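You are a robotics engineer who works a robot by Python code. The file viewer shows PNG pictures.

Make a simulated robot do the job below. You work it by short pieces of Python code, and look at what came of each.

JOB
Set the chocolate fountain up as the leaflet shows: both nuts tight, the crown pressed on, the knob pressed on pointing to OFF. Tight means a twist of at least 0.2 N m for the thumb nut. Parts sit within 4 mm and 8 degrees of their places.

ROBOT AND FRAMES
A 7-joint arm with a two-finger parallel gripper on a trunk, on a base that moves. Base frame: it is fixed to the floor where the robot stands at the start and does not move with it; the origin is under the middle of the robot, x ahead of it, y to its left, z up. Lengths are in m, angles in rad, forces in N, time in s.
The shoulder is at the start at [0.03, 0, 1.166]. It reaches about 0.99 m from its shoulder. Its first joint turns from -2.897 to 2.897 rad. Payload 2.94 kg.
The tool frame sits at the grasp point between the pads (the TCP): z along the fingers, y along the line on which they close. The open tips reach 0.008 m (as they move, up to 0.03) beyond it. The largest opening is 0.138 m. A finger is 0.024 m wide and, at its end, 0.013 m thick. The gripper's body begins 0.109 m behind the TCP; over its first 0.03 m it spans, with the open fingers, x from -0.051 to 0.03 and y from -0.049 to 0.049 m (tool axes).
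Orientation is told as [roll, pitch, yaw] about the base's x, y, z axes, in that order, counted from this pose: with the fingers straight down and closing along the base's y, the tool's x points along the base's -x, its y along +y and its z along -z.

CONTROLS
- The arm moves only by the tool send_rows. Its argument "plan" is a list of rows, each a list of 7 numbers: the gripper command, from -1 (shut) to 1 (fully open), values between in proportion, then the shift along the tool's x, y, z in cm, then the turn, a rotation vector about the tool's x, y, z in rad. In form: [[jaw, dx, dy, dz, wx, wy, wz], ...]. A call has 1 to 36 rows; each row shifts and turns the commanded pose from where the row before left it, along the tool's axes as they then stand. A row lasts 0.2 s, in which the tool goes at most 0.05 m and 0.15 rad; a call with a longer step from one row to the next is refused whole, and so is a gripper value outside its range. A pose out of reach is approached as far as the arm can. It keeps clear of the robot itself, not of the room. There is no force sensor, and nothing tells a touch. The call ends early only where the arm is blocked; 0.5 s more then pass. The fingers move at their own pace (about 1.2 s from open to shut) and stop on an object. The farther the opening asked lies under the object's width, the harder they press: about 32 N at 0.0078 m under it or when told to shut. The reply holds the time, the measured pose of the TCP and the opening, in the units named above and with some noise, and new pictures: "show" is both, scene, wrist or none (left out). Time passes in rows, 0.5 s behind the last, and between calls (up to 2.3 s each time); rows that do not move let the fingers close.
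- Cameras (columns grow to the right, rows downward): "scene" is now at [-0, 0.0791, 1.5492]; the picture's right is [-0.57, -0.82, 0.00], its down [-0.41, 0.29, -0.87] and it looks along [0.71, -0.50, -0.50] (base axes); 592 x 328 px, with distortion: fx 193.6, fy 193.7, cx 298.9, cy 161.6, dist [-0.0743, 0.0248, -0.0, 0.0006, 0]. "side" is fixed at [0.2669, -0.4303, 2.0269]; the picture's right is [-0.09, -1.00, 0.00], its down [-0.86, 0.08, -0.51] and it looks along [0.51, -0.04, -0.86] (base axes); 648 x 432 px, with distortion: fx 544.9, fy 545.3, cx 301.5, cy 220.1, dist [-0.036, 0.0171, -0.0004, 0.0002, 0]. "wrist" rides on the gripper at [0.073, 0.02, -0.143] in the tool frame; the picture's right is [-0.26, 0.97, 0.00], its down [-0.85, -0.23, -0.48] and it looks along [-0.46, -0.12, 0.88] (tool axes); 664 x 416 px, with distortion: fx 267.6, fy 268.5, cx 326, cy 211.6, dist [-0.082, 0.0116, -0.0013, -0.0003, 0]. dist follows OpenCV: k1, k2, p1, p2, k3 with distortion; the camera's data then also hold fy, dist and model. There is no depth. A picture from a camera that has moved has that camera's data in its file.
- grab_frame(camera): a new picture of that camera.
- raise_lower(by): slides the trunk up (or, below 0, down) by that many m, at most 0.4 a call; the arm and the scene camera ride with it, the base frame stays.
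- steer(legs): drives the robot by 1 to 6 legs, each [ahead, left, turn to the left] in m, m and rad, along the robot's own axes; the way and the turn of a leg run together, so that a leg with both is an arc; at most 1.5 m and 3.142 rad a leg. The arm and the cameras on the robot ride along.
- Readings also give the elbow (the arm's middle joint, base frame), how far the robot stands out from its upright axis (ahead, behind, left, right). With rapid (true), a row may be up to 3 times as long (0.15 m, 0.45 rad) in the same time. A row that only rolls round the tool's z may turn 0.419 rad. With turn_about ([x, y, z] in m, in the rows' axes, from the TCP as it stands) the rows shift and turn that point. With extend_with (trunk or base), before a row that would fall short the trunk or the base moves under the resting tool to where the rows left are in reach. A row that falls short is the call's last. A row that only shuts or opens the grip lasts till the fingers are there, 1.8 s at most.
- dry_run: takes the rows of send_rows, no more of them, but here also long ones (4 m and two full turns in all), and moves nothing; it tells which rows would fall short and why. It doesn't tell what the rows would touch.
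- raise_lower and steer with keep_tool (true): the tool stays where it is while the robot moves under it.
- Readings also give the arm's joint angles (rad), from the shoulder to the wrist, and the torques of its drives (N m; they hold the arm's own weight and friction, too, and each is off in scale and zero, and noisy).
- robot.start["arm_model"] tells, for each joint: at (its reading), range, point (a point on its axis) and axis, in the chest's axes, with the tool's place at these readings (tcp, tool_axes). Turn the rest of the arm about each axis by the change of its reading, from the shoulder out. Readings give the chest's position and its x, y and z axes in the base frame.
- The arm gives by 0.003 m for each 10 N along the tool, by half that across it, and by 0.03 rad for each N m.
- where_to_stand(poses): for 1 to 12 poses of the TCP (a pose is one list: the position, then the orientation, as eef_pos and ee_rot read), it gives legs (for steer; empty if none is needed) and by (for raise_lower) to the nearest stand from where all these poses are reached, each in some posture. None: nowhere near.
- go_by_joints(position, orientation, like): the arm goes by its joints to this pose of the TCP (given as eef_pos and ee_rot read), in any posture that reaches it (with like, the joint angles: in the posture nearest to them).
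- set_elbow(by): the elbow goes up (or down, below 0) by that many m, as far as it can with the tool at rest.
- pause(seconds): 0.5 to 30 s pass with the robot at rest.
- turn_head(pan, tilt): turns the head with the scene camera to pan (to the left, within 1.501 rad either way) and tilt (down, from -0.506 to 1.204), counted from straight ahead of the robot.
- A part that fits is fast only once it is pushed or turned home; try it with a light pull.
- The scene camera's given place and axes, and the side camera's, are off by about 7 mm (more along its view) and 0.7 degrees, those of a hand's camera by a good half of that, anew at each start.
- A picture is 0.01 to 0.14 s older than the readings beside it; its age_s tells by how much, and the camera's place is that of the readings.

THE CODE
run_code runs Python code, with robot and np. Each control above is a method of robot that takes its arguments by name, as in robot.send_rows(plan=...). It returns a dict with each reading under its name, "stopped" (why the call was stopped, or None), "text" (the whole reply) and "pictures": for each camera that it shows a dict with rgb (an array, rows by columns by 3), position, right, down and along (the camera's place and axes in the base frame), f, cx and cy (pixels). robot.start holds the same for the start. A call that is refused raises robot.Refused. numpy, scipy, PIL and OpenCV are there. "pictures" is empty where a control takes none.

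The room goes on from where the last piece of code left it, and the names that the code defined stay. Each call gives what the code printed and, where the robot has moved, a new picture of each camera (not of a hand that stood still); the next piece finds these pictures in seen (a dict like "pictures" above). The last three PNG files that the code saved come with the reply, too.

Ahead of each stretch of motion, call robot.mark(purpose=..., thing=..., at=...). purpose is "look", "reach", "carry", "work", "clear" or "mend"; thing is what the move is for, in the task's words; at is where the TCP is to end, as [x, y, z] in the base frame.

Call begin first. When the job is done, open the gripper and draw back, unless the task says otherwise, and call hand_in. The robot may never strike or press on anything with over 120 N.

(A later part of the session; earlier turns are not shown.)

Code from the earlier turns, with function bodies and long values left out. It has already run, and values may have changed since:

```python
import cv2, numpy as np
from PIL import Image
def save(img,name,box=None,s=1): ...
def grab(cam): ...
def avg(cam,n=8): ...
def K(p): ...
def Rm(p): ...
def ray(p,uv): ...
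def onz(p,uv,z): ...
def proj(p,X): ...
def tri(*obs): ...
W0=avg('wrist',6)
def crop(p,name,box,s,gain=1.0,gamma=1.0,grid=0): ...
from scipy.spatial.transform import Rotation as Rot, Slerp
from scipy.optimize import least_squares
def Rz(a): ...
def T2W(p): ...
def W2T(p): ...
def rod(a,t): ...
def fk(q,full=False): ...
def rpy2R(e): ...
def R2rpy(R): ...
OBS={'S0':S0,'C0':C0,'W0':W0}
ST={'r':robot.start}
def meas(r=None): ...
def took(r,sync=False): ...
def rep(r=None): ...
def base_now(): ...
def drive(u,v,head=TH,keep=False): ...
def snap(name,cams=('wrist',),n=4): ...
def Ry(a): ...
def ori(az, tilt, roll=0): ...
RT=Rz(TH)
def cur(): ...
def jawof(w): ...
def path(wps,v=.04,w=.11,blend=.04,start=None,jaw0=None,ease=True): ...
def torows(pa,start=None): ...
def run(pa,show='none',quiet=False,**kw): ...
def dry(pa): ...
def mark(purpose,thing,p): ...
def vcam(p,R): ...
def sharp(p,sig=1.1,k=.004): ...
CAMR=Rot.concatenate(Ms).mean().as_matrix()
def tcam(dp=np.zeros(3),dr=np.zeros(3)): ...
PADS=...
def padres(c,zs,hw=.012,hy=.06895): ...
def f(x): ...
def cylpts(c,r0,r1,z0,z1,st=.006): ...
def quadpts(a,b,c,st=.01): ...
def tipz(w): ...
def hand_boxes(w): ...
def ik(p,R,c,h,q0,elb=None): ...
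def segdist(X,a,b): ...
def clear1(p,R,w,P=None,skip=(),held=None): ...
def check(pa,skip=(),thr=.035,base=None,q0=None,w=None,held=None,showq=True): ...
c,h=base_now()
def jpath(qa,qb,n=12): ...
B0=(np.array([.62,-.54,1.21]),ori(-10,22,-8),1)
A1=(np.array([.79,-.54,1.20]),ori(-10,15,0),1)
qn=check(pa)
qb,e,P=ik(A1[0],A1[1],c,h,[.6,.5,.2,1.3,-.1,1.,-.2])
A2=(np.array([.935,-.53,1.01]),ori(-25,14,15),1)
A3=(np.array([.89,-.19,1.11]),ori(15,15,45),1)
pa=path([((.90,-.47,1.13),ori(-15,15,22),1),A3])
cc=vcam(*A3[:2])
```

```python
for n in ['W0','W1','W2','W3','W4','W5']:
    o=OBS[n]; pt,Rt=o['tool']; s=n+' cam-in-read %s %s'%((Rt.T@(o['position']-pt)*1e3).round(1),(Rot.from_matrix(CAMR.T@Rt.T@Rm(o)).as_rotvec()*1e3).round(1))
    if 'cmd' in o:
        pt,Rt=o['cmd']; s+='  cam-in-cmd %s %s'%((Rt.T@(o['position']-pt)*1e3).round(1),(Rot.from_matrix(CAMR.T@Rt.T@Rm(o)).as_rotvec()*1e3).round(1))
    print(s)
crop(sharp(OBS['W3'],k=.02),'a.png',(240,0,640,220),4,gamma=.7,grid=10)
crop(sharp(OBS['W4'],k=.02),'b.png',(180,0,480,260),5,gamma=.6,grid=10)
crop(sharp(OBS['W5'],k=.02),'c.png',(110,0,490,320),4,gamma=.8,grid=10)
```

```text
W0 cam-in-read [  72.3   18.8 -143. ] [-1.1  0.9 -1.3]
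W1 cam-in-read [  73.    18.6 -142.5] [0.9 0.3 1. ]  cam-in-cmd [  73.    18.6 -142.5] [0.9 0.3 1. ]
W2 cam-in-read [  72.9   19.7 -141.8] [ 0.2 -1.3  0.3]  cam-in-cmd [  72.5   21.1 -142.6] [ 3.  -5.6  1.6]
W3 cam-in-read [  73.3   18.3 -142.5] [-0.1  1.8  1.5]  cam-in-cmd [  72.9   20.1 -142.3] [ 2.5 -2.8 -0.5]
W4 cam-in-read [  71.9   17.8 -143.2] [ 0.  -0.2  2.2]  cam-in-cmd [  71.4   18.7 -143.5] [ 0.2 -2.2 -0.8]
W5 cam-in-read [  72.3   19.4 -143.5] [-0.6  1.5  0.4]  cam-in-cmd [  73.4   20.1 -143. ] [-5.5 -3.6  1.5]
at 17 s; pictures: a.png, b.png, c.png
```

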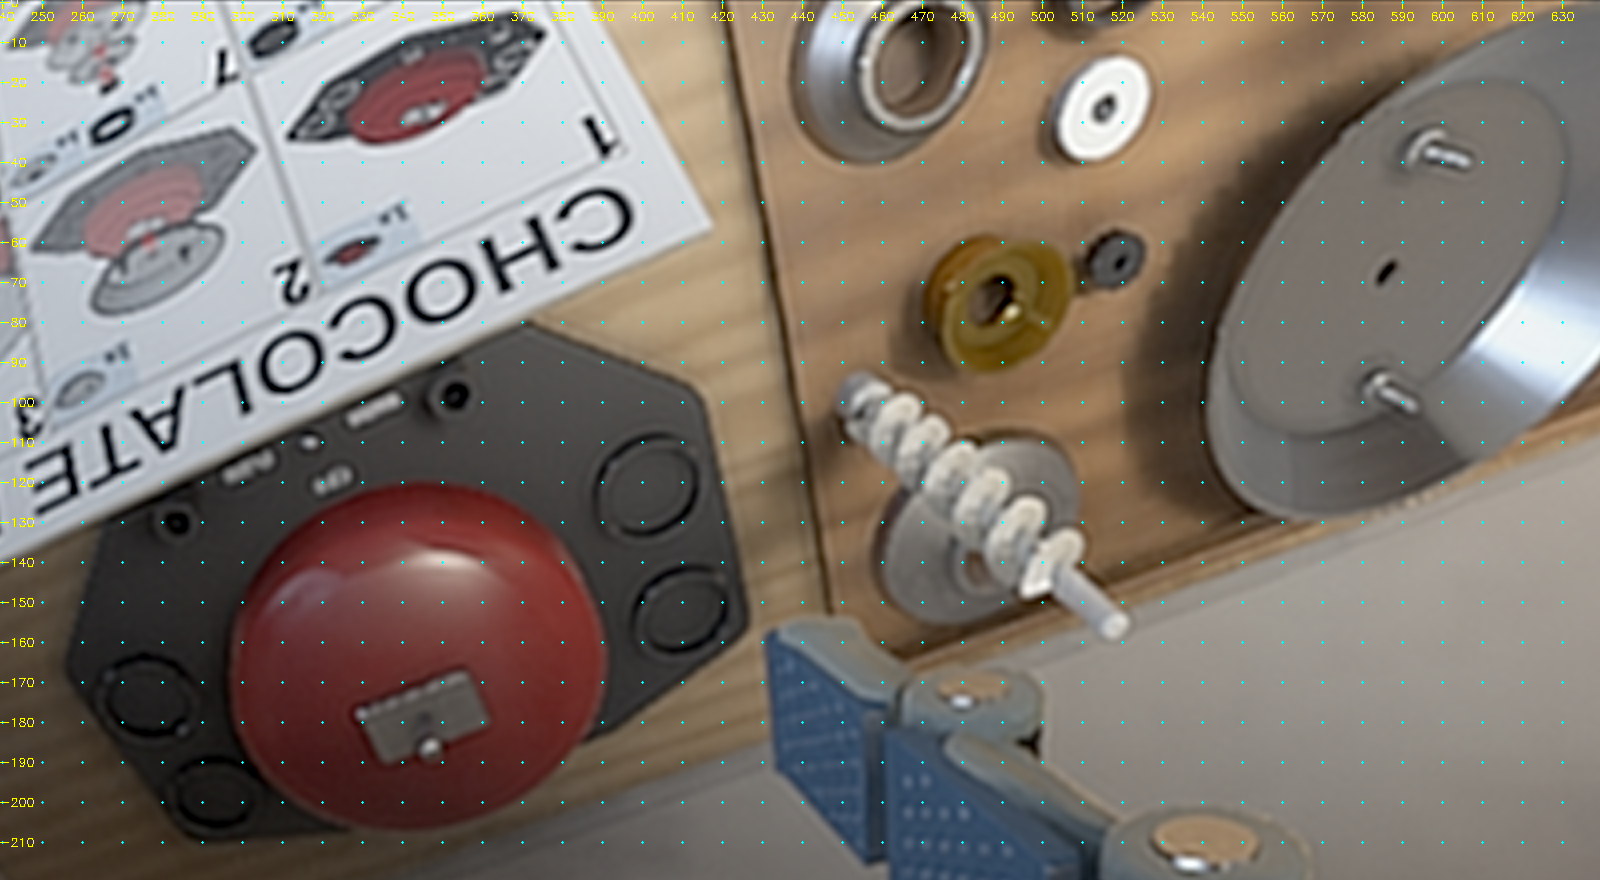

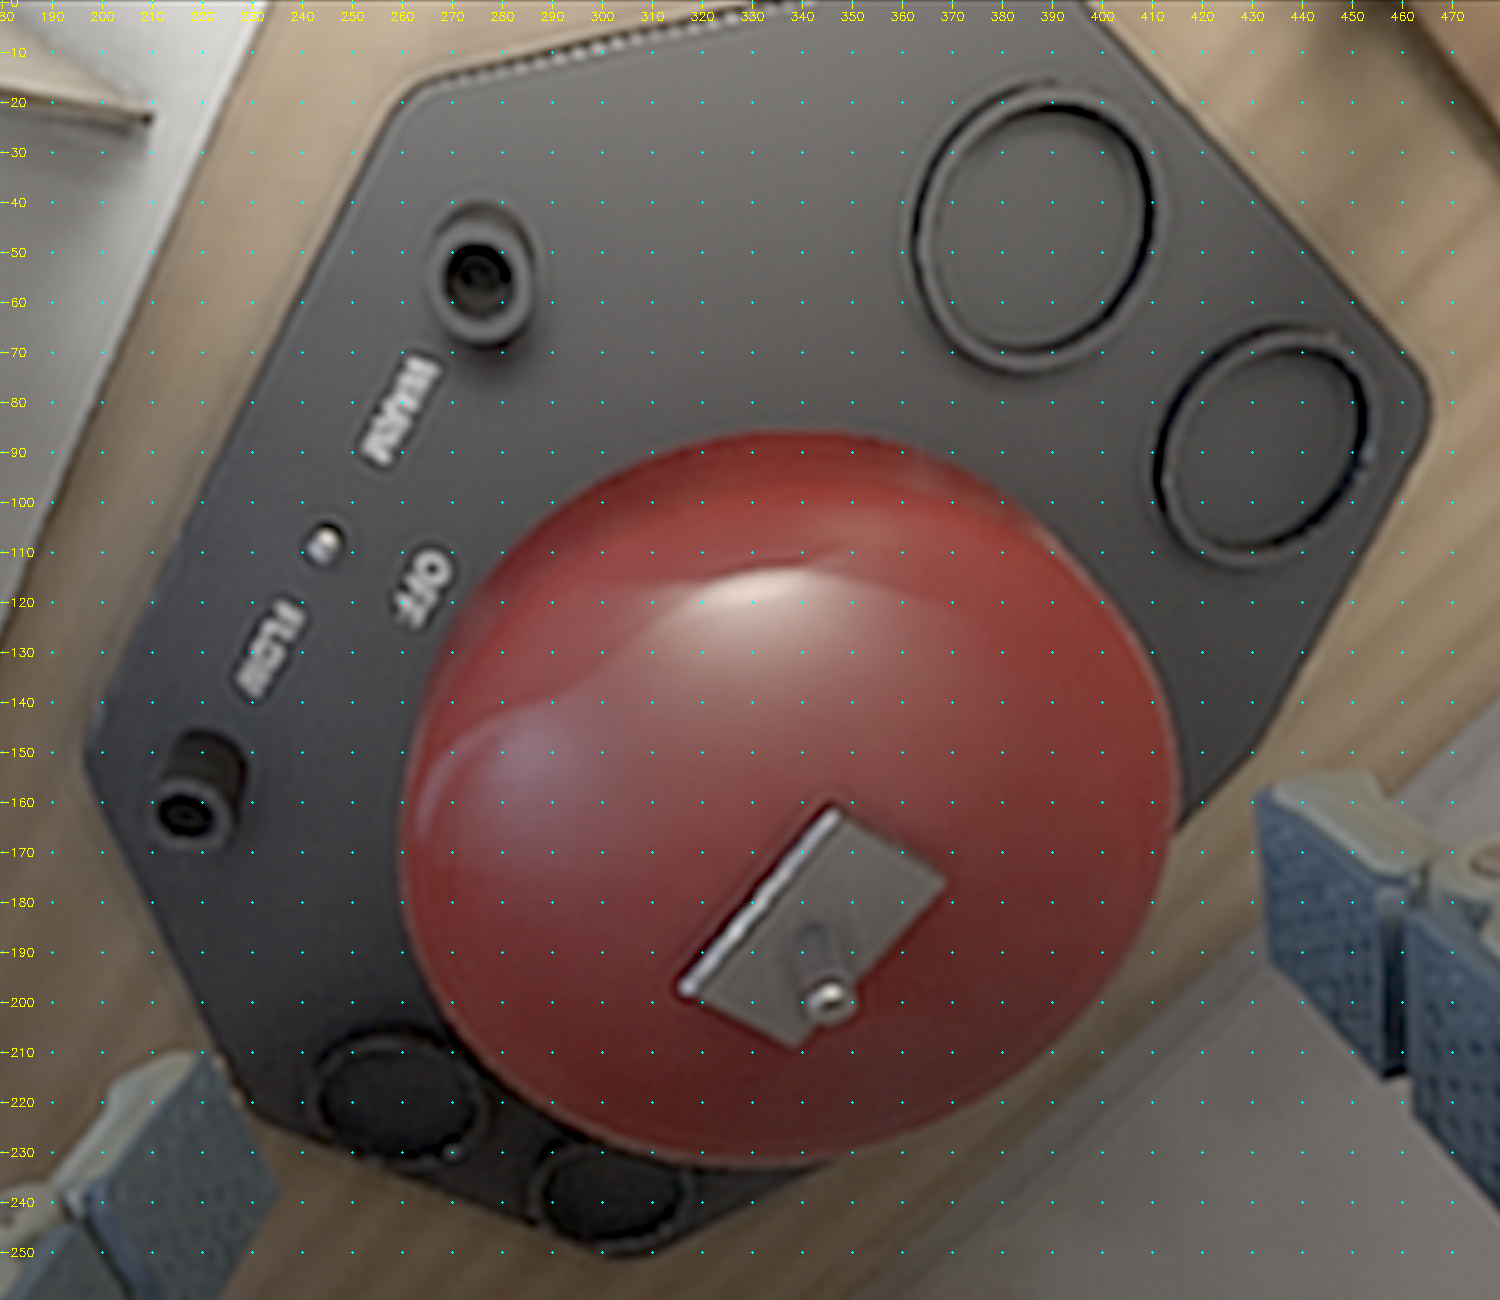

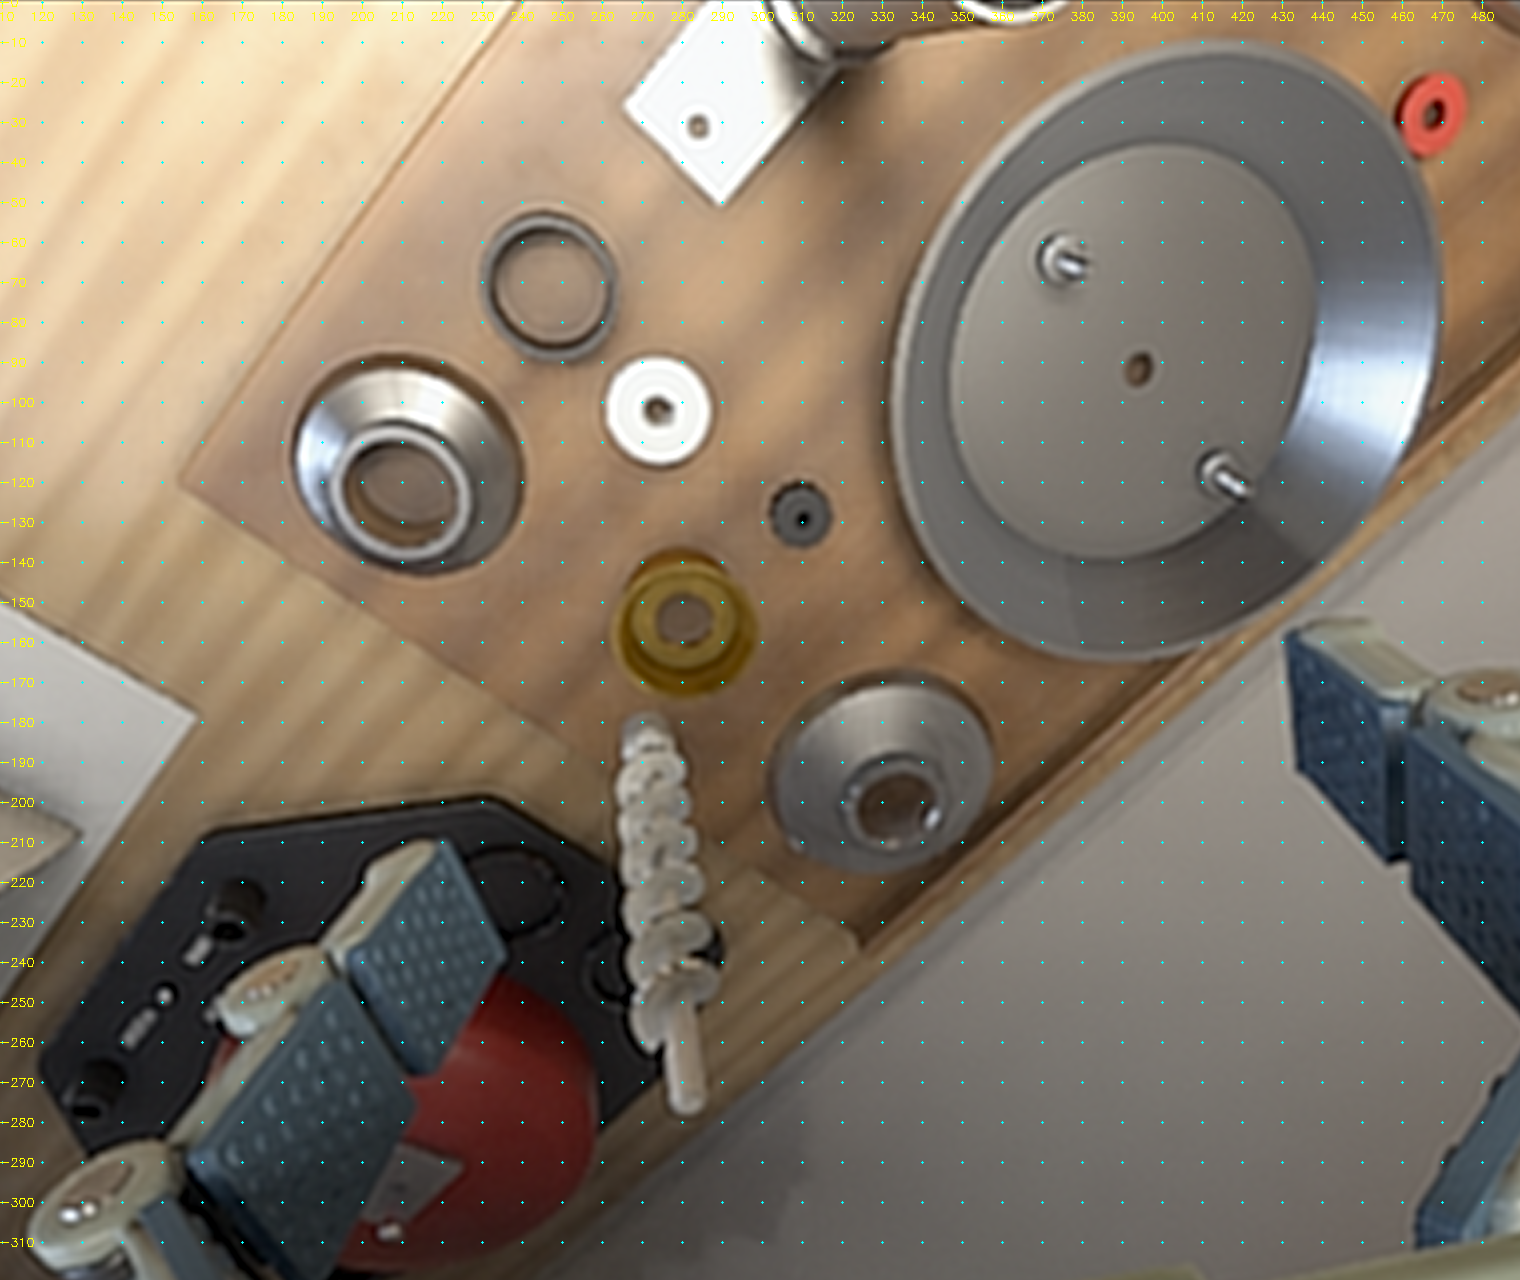

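```python
FE={}
def addf(v,**k):
    for a,b in k.items(): FE.setdefault(a,{})[v]=np.array(b,float)
addf('W3',white=(515.5,26.5),nut2=(519.5,64.8),bhole=(586.2,67.5),studN=(605.2,39.5),studF=(592.8,101.2),auger=(518.5,156),lTL=(417.8,55.5),sockL=(353.2,98.5),sockR=(283.8,130.2),kshaft=(317,110),seatLF=(401,120.8),seatLB=(409.5,152.2),seatRF=(276.2,173.2),seatRB=(292.8,197.5),kFL=(356,167.2),kFR=(328.8,177),kBL=(362.2,180),kBR=(335.5,191.2),spin=(347.2,187),OFF=(323,119.5),WARM=(333.2,101.8),FLOW=(302,116.2),t3=(469.5,15))
addf('W4',sockL=(275.3,55.3),sockR=(216.5,162.5),kshaft=(244.5,108.1),seatLF=(386.5,45.5),seatLB=(432.1,88.9),seatRF=(258.9,218.9),seatRB=(301.5,238.5),kFL=(346.7,160.7),kFR=(314.7,197.5),kBL=(369.3,175.9),kBR=(338.1,209.7),spin=(345.5,199.7),OFF=(264.1,117.1),WARM=(259.5,81.7),FLOW=(233.7,129.1))
addf('W5',white=(274,102),nut2=(310.2,129.2),bhole=(394.5,91.8),studN=(379.5,66.2),studF=(420.2,122),auger=(281.2,274.5),sockL=(166.2,231.5),sockR=(131.2,275.8),kshaft=(150.8,248.5),spin=(206.8,307.2),kBL=(225.5,291),FLOW=(144,256.5),flR=(284.2,31.2),seal=(468,28.2),t3=(210.2,122.5),t2=(333.2,200.8),ring2=(246.8,72),trayFR=(154,120.2),foot=(159.2,179),lTL=(38.3,297),lBL=(30.3,105))
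addf('S0',white=(278.2,288.4),nut2=(280.8,262.4),bhole=(232.6,233.9),studN=(226.2,249),studF=(236.8,209.3),auger=(334.2,218.8),flR=(241.7,303.7),seal=(178.8,222.6),t3=(308.4,311.3),t2=(315.7,219.9),ring2=(271,308.8),trayFR=(329.5,345.3),seatLF=(374.9,269.5),seatLB=(377.5,241.1),seatRF=(496.1,287.1),seatRB=(495.9,257.7),kFL=(427.5,257.7),kFR=(453.1,261.3),kBL=(428.5,244.1),kBR=(453.9,247.5),spin=(442.9,247.5),OFF=(432.9,305.1),lTL=(381.7,303.9),lBL=(361.8,414.5),lTR=(610.3,339.3),foot=(370.6,331.6),tabFL=(12,391.5))
addf('W2',lBL=(519.5,29.3),lBR=(136.2,25.8),lTR=(147.5,297.5))
addf('W1',lBL=(424,223),lBR=(239.5,261.5))
addf('W0',lBL=(261.5,293.5),lBR=(105,290),tabFL=(572,261))
addf('W3',lTR=(99,211))
CAMP=np.array([.0726,.0188,-.14275])
CAMR=Rot.concatenate([Rot.from_matrix(OBS[n]['tool'][1].T@Rm(OBS[n])) for n in ['W0','W1','W2','W3','W4','W5']]).mean().as_matrix()
CAL={'W':np.zeros(6),'S':np.zeros(6),'C':np.zeros(6)}; DV={}
def mkcam(o,cal,dv=None):
    """corrected camera, in the table frame"""
    R=RT.T@Rm(o); p=W2T(o['position'])
    if dv is not None: p=p+dv[:3]; R=Rot.from_rotvec(dv[3:]).as_matrix()@R
    p=p+R@cal[:3]; R=R@Rot.from_rotvec(cal[3:]).as_matrix()
    return {'position':p,'R':R,'f':o['f'],'fy':o['fy'],'cx':o['cx'],'cy':o['cy'],'dist':o['dist'],'right':R[:,0],'down':R[:,1],'along':R[:,2]}
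def cam(n): return mkcam(OBS[n],CAL[n[0]],DV.get(n))
def pj(c,X):
    X=np.asarray(X,float); L=(X-c['position'])@c['R']; x=L[...,0]/L[...,2];y=L[...,1]/L[...,2]; k1,k2,p1,p2,k3=c['dist']; r2=x*x+y*y; g=1+r2*(k1+r2*(k2+r2*k3))
    return np.stack([c['f']*(x*g+2*p1*x*y+p2*(r2+2*x*x))+c['cx'],c['fy']*(y*g+p1*(r2+2*y*y)+2*p2*x*y)+c['cy']],-1)
def toolcam(cal=None):
    cal=CAL['W'] if cal is None else cal; R=CAMR@Rot.from_rotvec(cal[3:]).as_matrix()
    return {'position':CAMP+CAMR@cal[:3],'R':R,'f':W0['f'],'fy':W0['fy'],'cx':W0['cx'],'cy':W0['cy'],'dist':W0['dist'],'right':R[:,0],'down':R[:,1],'along':R[:,2]}
def toolof(n):
    o=OBS[n]; c=mkcam(o,np.zeros(6),DV.get(n)); R=c['R']@CAMR.T; return c['position']-R@CAMP,R
def bundle(pads=0,sv=(.0003,.0008),verbose=True):
    names=[k for k in FE if len(FE[k])>1]; views=sorted({v for k in names for v in FE[k] if v[0]=='W'})
    X0=np.array([tri(*[(cam(v),uv) for v,uv in FE[k].items()])[0] for k in names])
    nv=len(views); byv={v:[i for i,k in enumerate(names) if v in FE[k]] for v in {v for k in names for v in FE[k]}}
    uvs={v:np.array([FE[names[i]][v] for i in I]) for v,I in byv.items()}
    def un(x): return x[:6],x[6:12],x[12:19],x[19:19+6*nv].reshape(-1,6),x[19+6*nv:].reshape(-1,3)
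    def f(x):
        w,s_,pz,dv,X=un(x); r=[]
        for v,I in byv.items():
            c=mkcam(OBS[v],w,dv[views.index(v)]) if v[0]=='W' else mkcam(OBS[v],s_)
            e=(pj(c,X[I])-uvs[v]).ravel()/.4; r.append(e/(1+(e/3)**2)**.25)
        Xp=np.array([[sx*pz[4+(k>1)],sy*(.06895+pz[6]*(k<2)),pz[k]] for sy,sx,k,_ in PADS])
        r+=[(pj(toolcam(w),Xp)-np.array([a[3] for a in PADS])).ravel()*(pads+1e-6),(pz-[.008,-.025,-.032,-.065,.012,.012,0])/[.0005,.005,.005,.005,.001,.001,.0002],w/np.repeat([.004,.007],3),s_/np.repeat([.008,.012],3),(dv/np.repeat(sv,3)).ravel()]
        return np.concatenate(r)
    s=least_squares(f,np.r_[CAL['W'],CAL['S'],.008,-.025,-.032,-.065,.012,.012,0,np.zeros(6*nv),X0.ravel()],x_scale=1e-3)
    w,s_,pz,dv,X=un(s.x); sd=np.sqrt(np.diag(np.linalg.inv(s.jac.T@s.jac)))
    CAL['W'],CAL['S']=w,s_
    for v,d in zip(views,dv): DV[v]=d
    XX=dict(zip(names,X))
    print('W',w*1e3,'+-',(sd[:6]*1e3).round(1),'tool frame',toolcam()['position']*1e3,'\nS',s_*1e3,'pads',pz*1e3,'cost',s.cost,len(s.fun)-len(s.x))
    if verbose:
        for v,d in zip(views,dv): print(v,(d*1e3).round(1))
        for k in names: print(k,XX[k],{v:(pj(cam(v),XX[k])-uv).round(1).tolist() for v,uv in FE[k].items() if np.abs(pj(cam(v),XX[k])-uv).max()>.7})
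    return XX
XX=bundle(0,verbose=False); XX=bundle(1.2)
```

```text
W [-0.3135 -0.0911 -5.5517 -1.5201 -4.4855 -5.3477] +- [1.2 1.8 1.1 1.9 1.8 1.4] tool frame [  75.3097   19.2093 -147.5892] 
S [ 5.5256  0.1441  1.966   5.6622 -9.8346  4.4456] pads [  8. -25. -32. -65.  12.  12.   0.] cost 72.22357676376008 121
W [ 2.2625  1.4091 -3.1235 -0.7372 -6.7059 -4.8833] +- [0.2 0.4 0.6 1.6 1.2 1. ] tool frame [  72.2465   21.0477 -146.1682] 
S [ 4.9272 -3.8822  4.5873  4.2941 -8.8369  5.7314] pads [  7.6678 -25.016  -31.8076 -64.781   11.1509  11.2032  -0.1468] cost 93.93516034940035 121
W0 [-0.  -0.1 -0.1 -0.1  0.3 -0.5]
W1 [ 0.2  0.1  0.1  0.6 -0.9  0.5]
W2 [-0.1  0.  -0.3 -0.2  1.   0.4]
W3 [-0.  -0.5  0.5 -2.3  0.2 -0.1]
W4 [-0.2  0.5 -0.4  1.6  0.8 -0.1]
W5 [ 0.1 -0.   0.3 -0.9 -1.4 -0.5]
white [ 0.8848 -0.2063  0.8215] {}
nut2 [ 0.954  -0.2002  0.8231] {}
bhole [ 1.0173 -0.0635  0.8173] {}
studN [ 0.9571 -0.0646  0.8484] {}
studF [ 1.073  -0.0662  0.8508] {}
auger [ 0.9731 -0.321   1.0274] {}
lTL [ 0.7803 -0.4353  1.0622] {'W3': [0.2, 1.9], 'W5': [-0.5, -0.9]}
sockL [ 0.8784 -0.5045  0.835 ] {}
sockR [ 0.876  -0.6485  0.8351] {'W5': [-0.0, 0.9]}
kshaft [ 0.877  -0.5763  0.8159] {}
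seatLF [ 0.9756 -0.4312  0.8079] {}
seatLB [ 1.0611 -0.4316  0.8008] {}
seatRF [ 0.9694 -0.7246  0.8139] {}
seatRB [ 1.0486 -0.7253  0.818 ] {'W3': [0.3, 1.4]}
kFL [ 0.9968 -0.5486  0.8698] {}
kFR [ 0.991  -0.6071  0.8767] {}
kBL [ 1.0318 -0.5489  0.8722] {}
kBR [ 1.0287 -0.6085  0.8766] {}
spin [ 1.0112 -0.5777  0.9009] {}
OFF [ 0.9014 -0.5751  0.8125] {}
WARM [ 0.8782 -0.542   0.8109] {}
FLOW [ 0.8771 -0.6092  0.8107] {}
t3 [ 0.8321 -0.2872  0.8356] {}
flR [ 0.8359 -0.126   0.8142] {}
seal [1.0312 0.0833 0.814 ] {}
t2 [ 1.0778 -0.2689  0.8363] {}
ring2 [ 0.8301 -0.1993  0.825 ] {}
trayFR [ 0.7693 -0.3458  0.8078] {}
foot [ 0.821  -0.4371  0.7984] {}
lBL [ 0.6293 -0.4342  0.8024] {'W0': [-1.1, -0.2]}
lTR [ 0.7714 -0.8527  1.0655] {'W2': [0.7, -0.5], 'W3': [-1.6, 0.5]}
tabFL [0.5564 0.3476 0.7915] {}
lBR [ 0.6162 -0.8432  0.8143] {'W1': [2.1, 0.3]}
at 17 s; pictures: none, as the robot has not moved
```

```python
from scipy.ndimage import map_coordinates, gaussian_filter
import itertools
PAR={}; PRI={}; CUR={}; EDG={}
def par(**k):
    for a,b in k.items():
        if isinstance(b,tuple): PAR[a]=float(b[0]); PRI[a]=(float(b[0]),float(b[1]))
        else: PAR[a]=float(b); PRI[a]=(float(b),.02)
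def ev(e,P): return P[e] if isinstance(e,str) else (sum(ev(x,P) for x in e) if isinstance(e,list) else e)
def deps(c):
    o=set()
    def g(e):
        if isinstance(e,str): o.add(e)
        elif isinstance(e,(list,tuple)):
            for x in e: g(x)
    g(c['a']); return o
def circle(name,x,y,z,r,tx=0,ty=0,z0=None,frame=None): CUR[name]={'t':'c','a':(x,y,z,r,tx,ty,z if z0 is None else z0),'frame':frame}
def line(name,a,b): CUR[name]={'t':'l','a':(*a,*b),'frame':None}
def cpts(name,t,P=None,view=None):
    P=P or PAR; c=CUR[name]; a=[ev(e,P) for e in c['a']]; t=np.asarray(t,float)
    if c['t']=='l': return np.array(a[:3])+t[:,None]*(np.array(a[3:])-np.array(a[:3]))
    X=np.c_[a[3]*np.cos(t*2*np.pi),a[3]*np.sin(t*2*np.pi),np.full(len(t),a[2]-a[6])]
    if a[4] or a[5]: X=X@Rot.from_rotvec([a[4],a[5],0]).as_matrix().T
    return X+[a[0],a[1],a[6]]
def handmask(n):
    o=OBS[n]; m=np.zeros(o['rgb'].shape[:2],np.uint8)
    if n[0]=='W':
        c=toolcam()
        for bn,bx,by,bz in hand_boxes(o.get('width',.138)):
            if bn in('cam','body'): continue
            cv2.fillConvexPoly(m,cv2.convexHull(pj(c,np.array(list(itertools.product(bx,by,bz)))).astype(np.int32)),1)
        cv2.fillPoly(m,[np.array([[70,416],[105,364],[195,345],[405,312],[515,301],[545,325],[600,416]])],1)
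        m=cv2.dilate(m,np.ones((5,5),np.uint8))
    m[:2]=1;m[-2:]=1;m[:,:2]=1;m[:,-2:]=1
    return m
def prep(n):
    o=OBS[n]
    if 'sh' not in o: o['sh']=sharp(o,1.0 if n[0]=='W' else .6,.04)['rgbf']; o['hm']=handmask(n)
    return o['sh']
def find(n,name,rng=2.5,arc=(0,1),pol=0,thr=3,mask=True,mode='edge',step=1.5,wt=1.):
    """edge points of a model curve in view n. pol: +1 brighter outside (left of a line), -1 darker"""
    img=prep(n); c=cam(n); arcs=arc if isinstance(arc[0],(list,tuple)) else [arc]; T=[]
    for a0,a1 in arcs:
        tt=np.linspace(a0,a1,100); L=np.linalg.norm(np.diff(pj(c,cpts(name,tt)),axis=0),axis=1).sum()
        T.append(np.linspace(a0,a1,int(np.clip(L/step,8,120)),endpoint=False))
    t=np.concatenate(T); uv=pj(c,cpts(name,t)); tg=pj(c,cpts(name,t+1e-4))-uv; tg/=np.linalg.norm(tg,axis=1)[:,None]; nr=np.c_[-tg[:,1],tg[:,0]]
    if CUR[name]['t']=='c':
        c0=pj(c,cpts(name,np.linspace(0,1,24,endpoint=False))).mean(0); nr*=np.sign(((uv-c0)*nr).sum(1).mean())
    s=np.arange(-rng-1,rng+1.01,.25); prof=0
    for k in (-.7,0,.7):
        q=uv[:,None]+s[None,:,None]*nr[:,None]+k*tg[:,None]
        prof=prof+np.stack([map_coordinates(img[...,i],[q[...,1],q[...,0]],order=3,mode='nearest',prefilter=False) for i in range(3)],-1)/3
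    if mode=='edge':
        g=np.gradient(prof,.25,axis=1); G=np.linalg.norm(g,axis=2)/1.73
        if pol: G=G*(np.sign(g.sum(2))==pol)
    else:
        G=-pol*np.gradient(np.gradient(prof.mean(2),.25,axis=1),.25,axis=1)
    H,W=img.shape[:2]; out=[]
    for i in range(len(t)):
        x,y=uv[i]
        if not(2<x<W-3 and 2<y<H-3) or (mask and OBS[n]['hm'][int(y),int(x)]): continue
        g=G[i]; pk=[j for j in range(4,len(s)-4) if g[j]>=g[j-1] and g[j]>g[j+1] and g[j]>thr]
        if not pk: continue
        j=max(pk,key=lambda j:g[j]*np.exp(-.5*(s[j]/rng)**2)); d=s[j]+.25*.5*(g[j-1]-g[j+1])/(g[j-1]-2*g[j]+g[j+1])
        out.append([t[i],*(uv[i]+d*nr[i]),*nr[i]])
    EDG[(n,name)]={'d':np.array(out).reshape(-1,5),'kw':dict(arc=arc,pol=pol,thr=thr,mask=mask,mode=mode,step=step,wt=wt)}
def eres(key,c,P):
    d=EDG[key]['d']; return ((pj(c,cpts(key[1],d[:,0],P))-d[:,1:3])*d[:,3:5]).sum(1)
def fit(curves,views=None,fix=(),iters=(2.,1.2),show=True,free=None):
    keys=[k for k in EDG if k[1] in curves and (views is None or k[0] in views)]
    names=sorted(set().union(*[deps(CUR[k[1]]) for k in keys])-set(fix)) if free is None else list(free); cs={k[0]:cam(k[0]) for k in keys}
    for it in list(iters)+[None]:
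        def f(x):
            P=dict(PAR); P.update(zip(names,x)); r=[]
            for k in keys:
                if len(EDG[k]['d']): e=eres(k,cs[k[0]],P)/.3; r.append(EDG[k]['kw']['wt']*.5*np.sign(e)*np.sqrt(4*np.log1p(e*e/4)))
            return np.concatenate(r+[[(P[a]-PRI[a][0])/PRI[a][1] for a in names]])
        s=least_squares(f,[PAR[a] for a in names],x_scale=1e-3); PAR.update(zip(names,s.x))
        if it:
            for k in keys: find(*k,rng=it,**EDG[k]['kw'])
    sd=np.sqrt(np.diag(np.linalg.inv(s.jac.T@s.jac)))
    if show:
        print('  '.join('%s %.1f(%.1f)'%(a,PAR[a]*1e3,d*1e3) for a,d in zip(names,sd)))
        print('   ',' '.join('%s/%s:%d,%.2f'%(*k,len(EDG[k]['d']),np.median(np.abs(eres(k,cs[k[0]],PAR))) if len(EDG[k]['d']) else 0) for k in keys))
def over(n,name,box=None,s=None,curves=None,gamma=.8,gain=1,extra=None,grid=0,pts=True,size=1100):
    c=cam(n); curves=[k[1] for k in EDG if k[0]==n] if curves is None else curves
    if box is None:
        U=np.vstack([pj(c,cpts(k,np.linspace(0,1,40))) for k in curves]+[pj(c,e) for e in (extra or [])]); box=(int(U[:,0].min()-15),int(U[:,1].min()-15),int(U[:,0].max()+15),int(U[:,1].max()+15))
    s=s or min(14,size/max(box[2]-box[0],box[3]-box[1]))
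    im=crop({'rgbf':prep(n)},None,box,s,gain,gamma,grid); tr=lambda U:((np.atleast_2d(U)-box[:2]+.5)*s-.5)
    for k in curves:
        for x,y in tr(pj(c,cpts(k,np.linspace(0,1,90)))):
            if abs(x)<1e4 and abs(y)<1e4: cv2.circle(im,(int(round(x)),int(round(y))),1,(0,255,0),-1)
        if pts and (n,k) in EDG:
            for x,y in tr(EDG[(n,k)]['d'][:,1:3]): cv2.circle(im,(int(round(x)),int(round(y))),1,(255,0,255),-1)
    for e in extra or []:
        for x,y in tr(pj(c,e)):
            if abs(x)<1e4 and abs(y)<1e4: cv2.circle(im,(int(round(x)),int(round(y))),1,(0,255,255),-1)
    if name: Image.fromarray(im).save(name)
    return im
def tile(ims,name):
    H=max(i.shape[0] for i in ims); Image.fromarray(np.hstack([np.pad(i,((0,H-i.shape[0]),(0,4),(0,0))) for i in ims])).save(name)
def zpt(n,uv,z): return onz(cam(n),uv,z)
par(bx=1.0165,by=-.0645,brz=.86,brr=.1,bfz=.817,bfr=.069)
circle('brim','bx','by','brz','brr'); circle('bfloor','bx','by','bfz','bfr')
par(t3x=.832,t3y=-.287,t3z=.811,t3r=.04,t3hz=.836,t3hr=.0225); circle('t3rim','t3x','t3y','t3z','t3r'); circle('t3hub','t3x','t3y','t3hz','t3hr')
par(t2x=1.078,t2y=-.269,t2z=.811,t2r=.055,t2hz=.836,t2hr=.0225); circle('t2rim','t2x','t2y','t2z','t2r'); circle('t2hub','t2x','t2y','t2hz','t2hr')
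par(wx=.885,wy=-.2063,wz=.8215,wr=.0195); circle('wtop','wx','wy','wz','wr')
par(r2x=.830,r2y=-.199,r2z=.825,r2r=.0225); circle('r2top','r2x','r2y','r2z','r2r')
par(sx=1.031,sy=.083,sz=.814,sr=.0125); circle('stop','sx','sy','sz','sr')
cs=['brim','bfloor','t3rim','t3hub','t2rim','t2hub','wtop','r2top','stop']
over('W5','a.png',(170,0,490,230),4.5,cs); over('S0','b.png',(160,180,345,340),7,cs); over('W3','c.png',(430,0,664,170),6,cs)
```

```text
at 17 s; pictures: a.png, b.png, c.png
```

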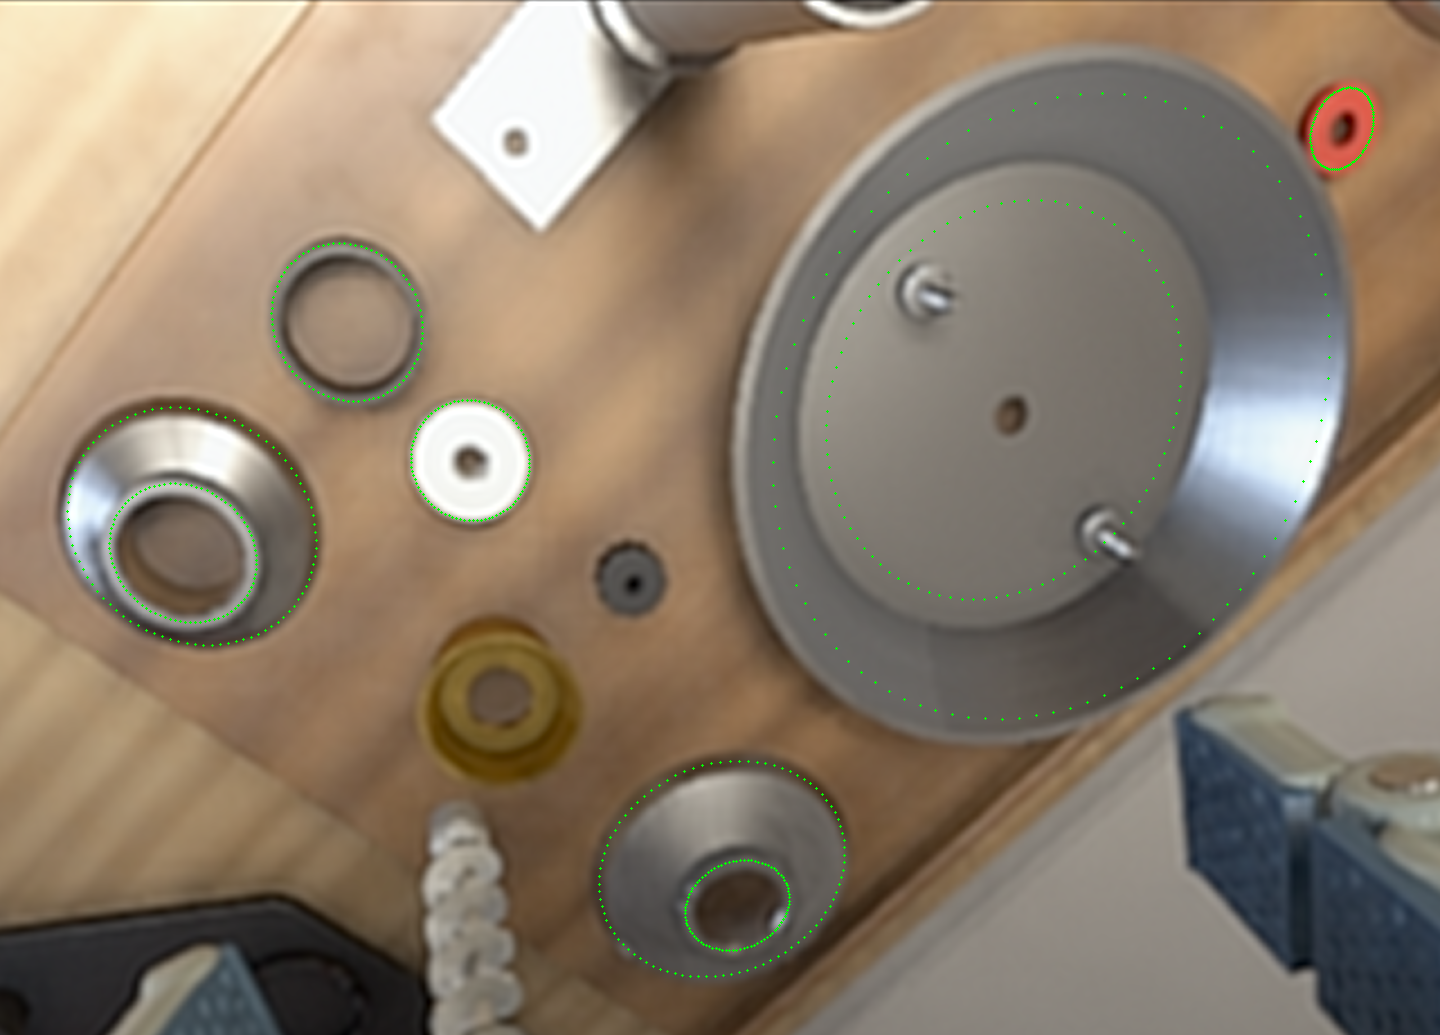

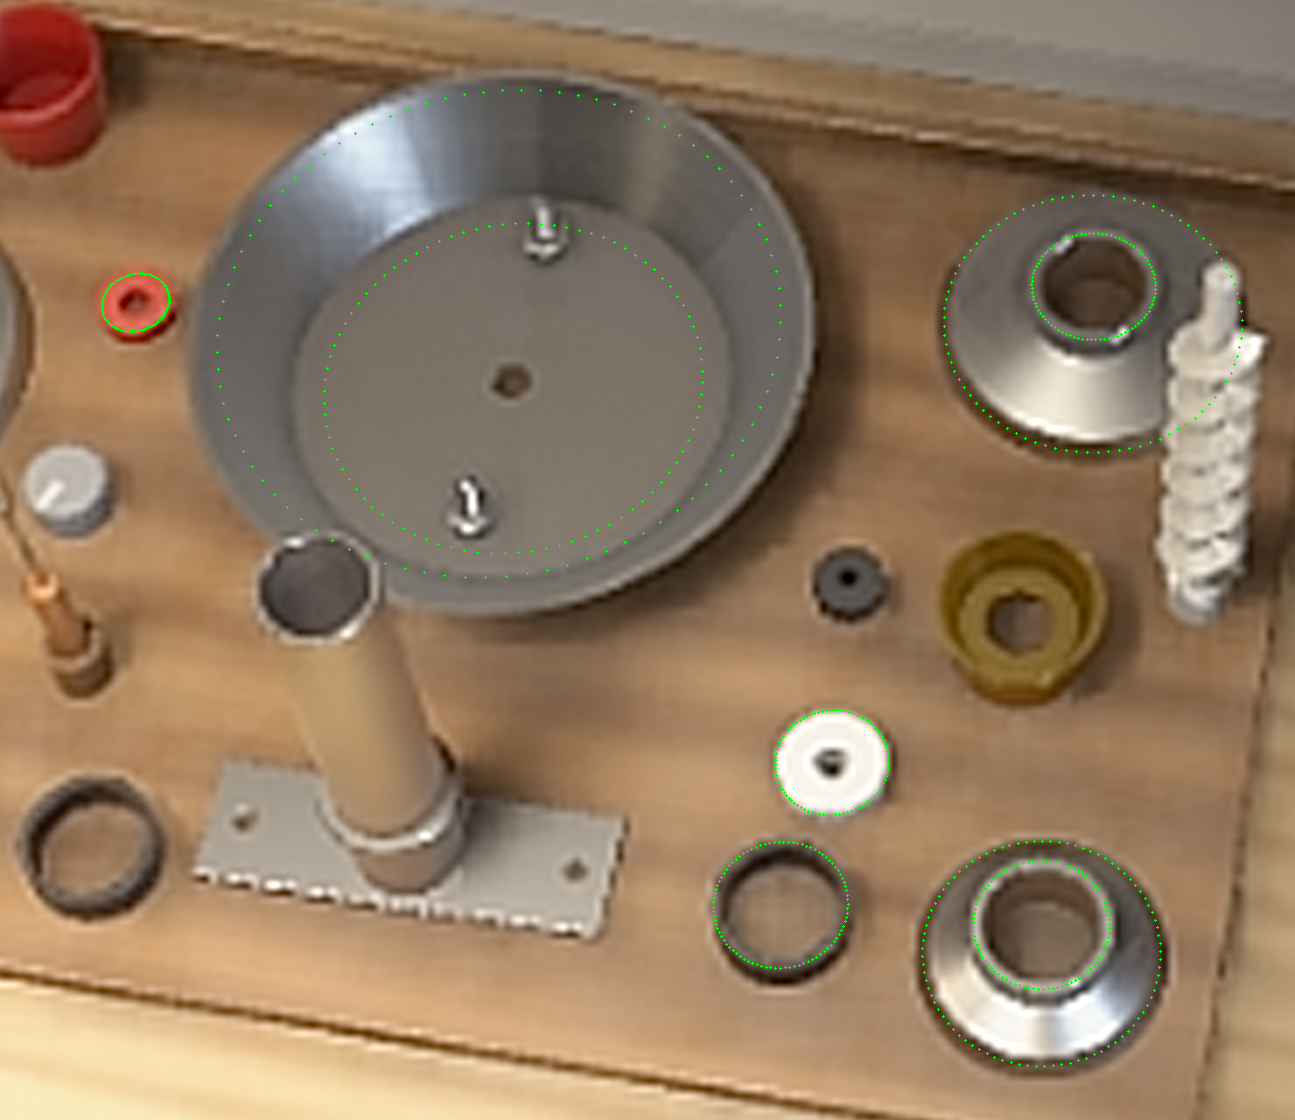

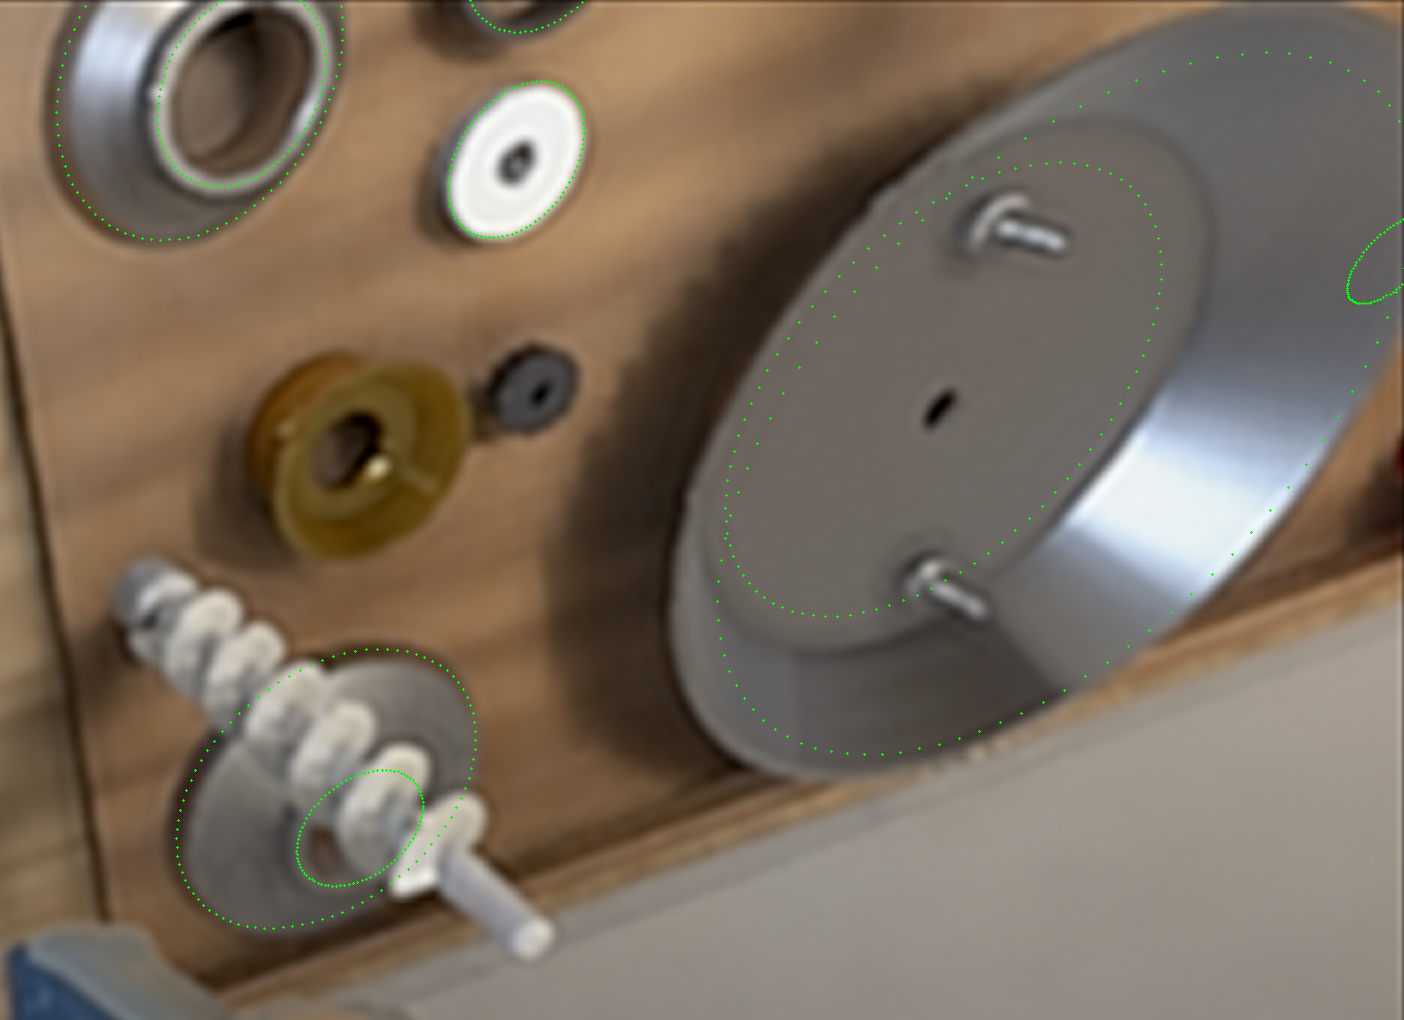

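```python
par(brz=.853,brr=.1115,bfz=.817,bfr=.080)
for v in ['W5','S0','W3']:
    find(v,'brim',3,thr=2); find(v,'bfloor',3,thr=1.5,arc=(0,1) if v!='W3' else (-.1,.45))
fit(['brim','bfloor'])
over('W5','a.png',curves=['brim','bfloor']); over('S0','b.png',curves=['brim','bfloor']); over('W3','c.png',curves=['brim','bfloor'])
```

```text
bfr 79.6(0.1)  bfz 818.7(0.3)  brr 112.2(0.1)  brz 855.4(0.3)  bx 1016.6(0.2)  by -64.2(0.1)
    W5/brim:115,0.29 W5/bfloor:120,0.16 S0/brim:120,0.12 S0/bfloor:119,0.16 W3/brim:87,0.30 W3/bfloor:88,0.27
at 17 s; pictures: a.png, b.png, c.png
```

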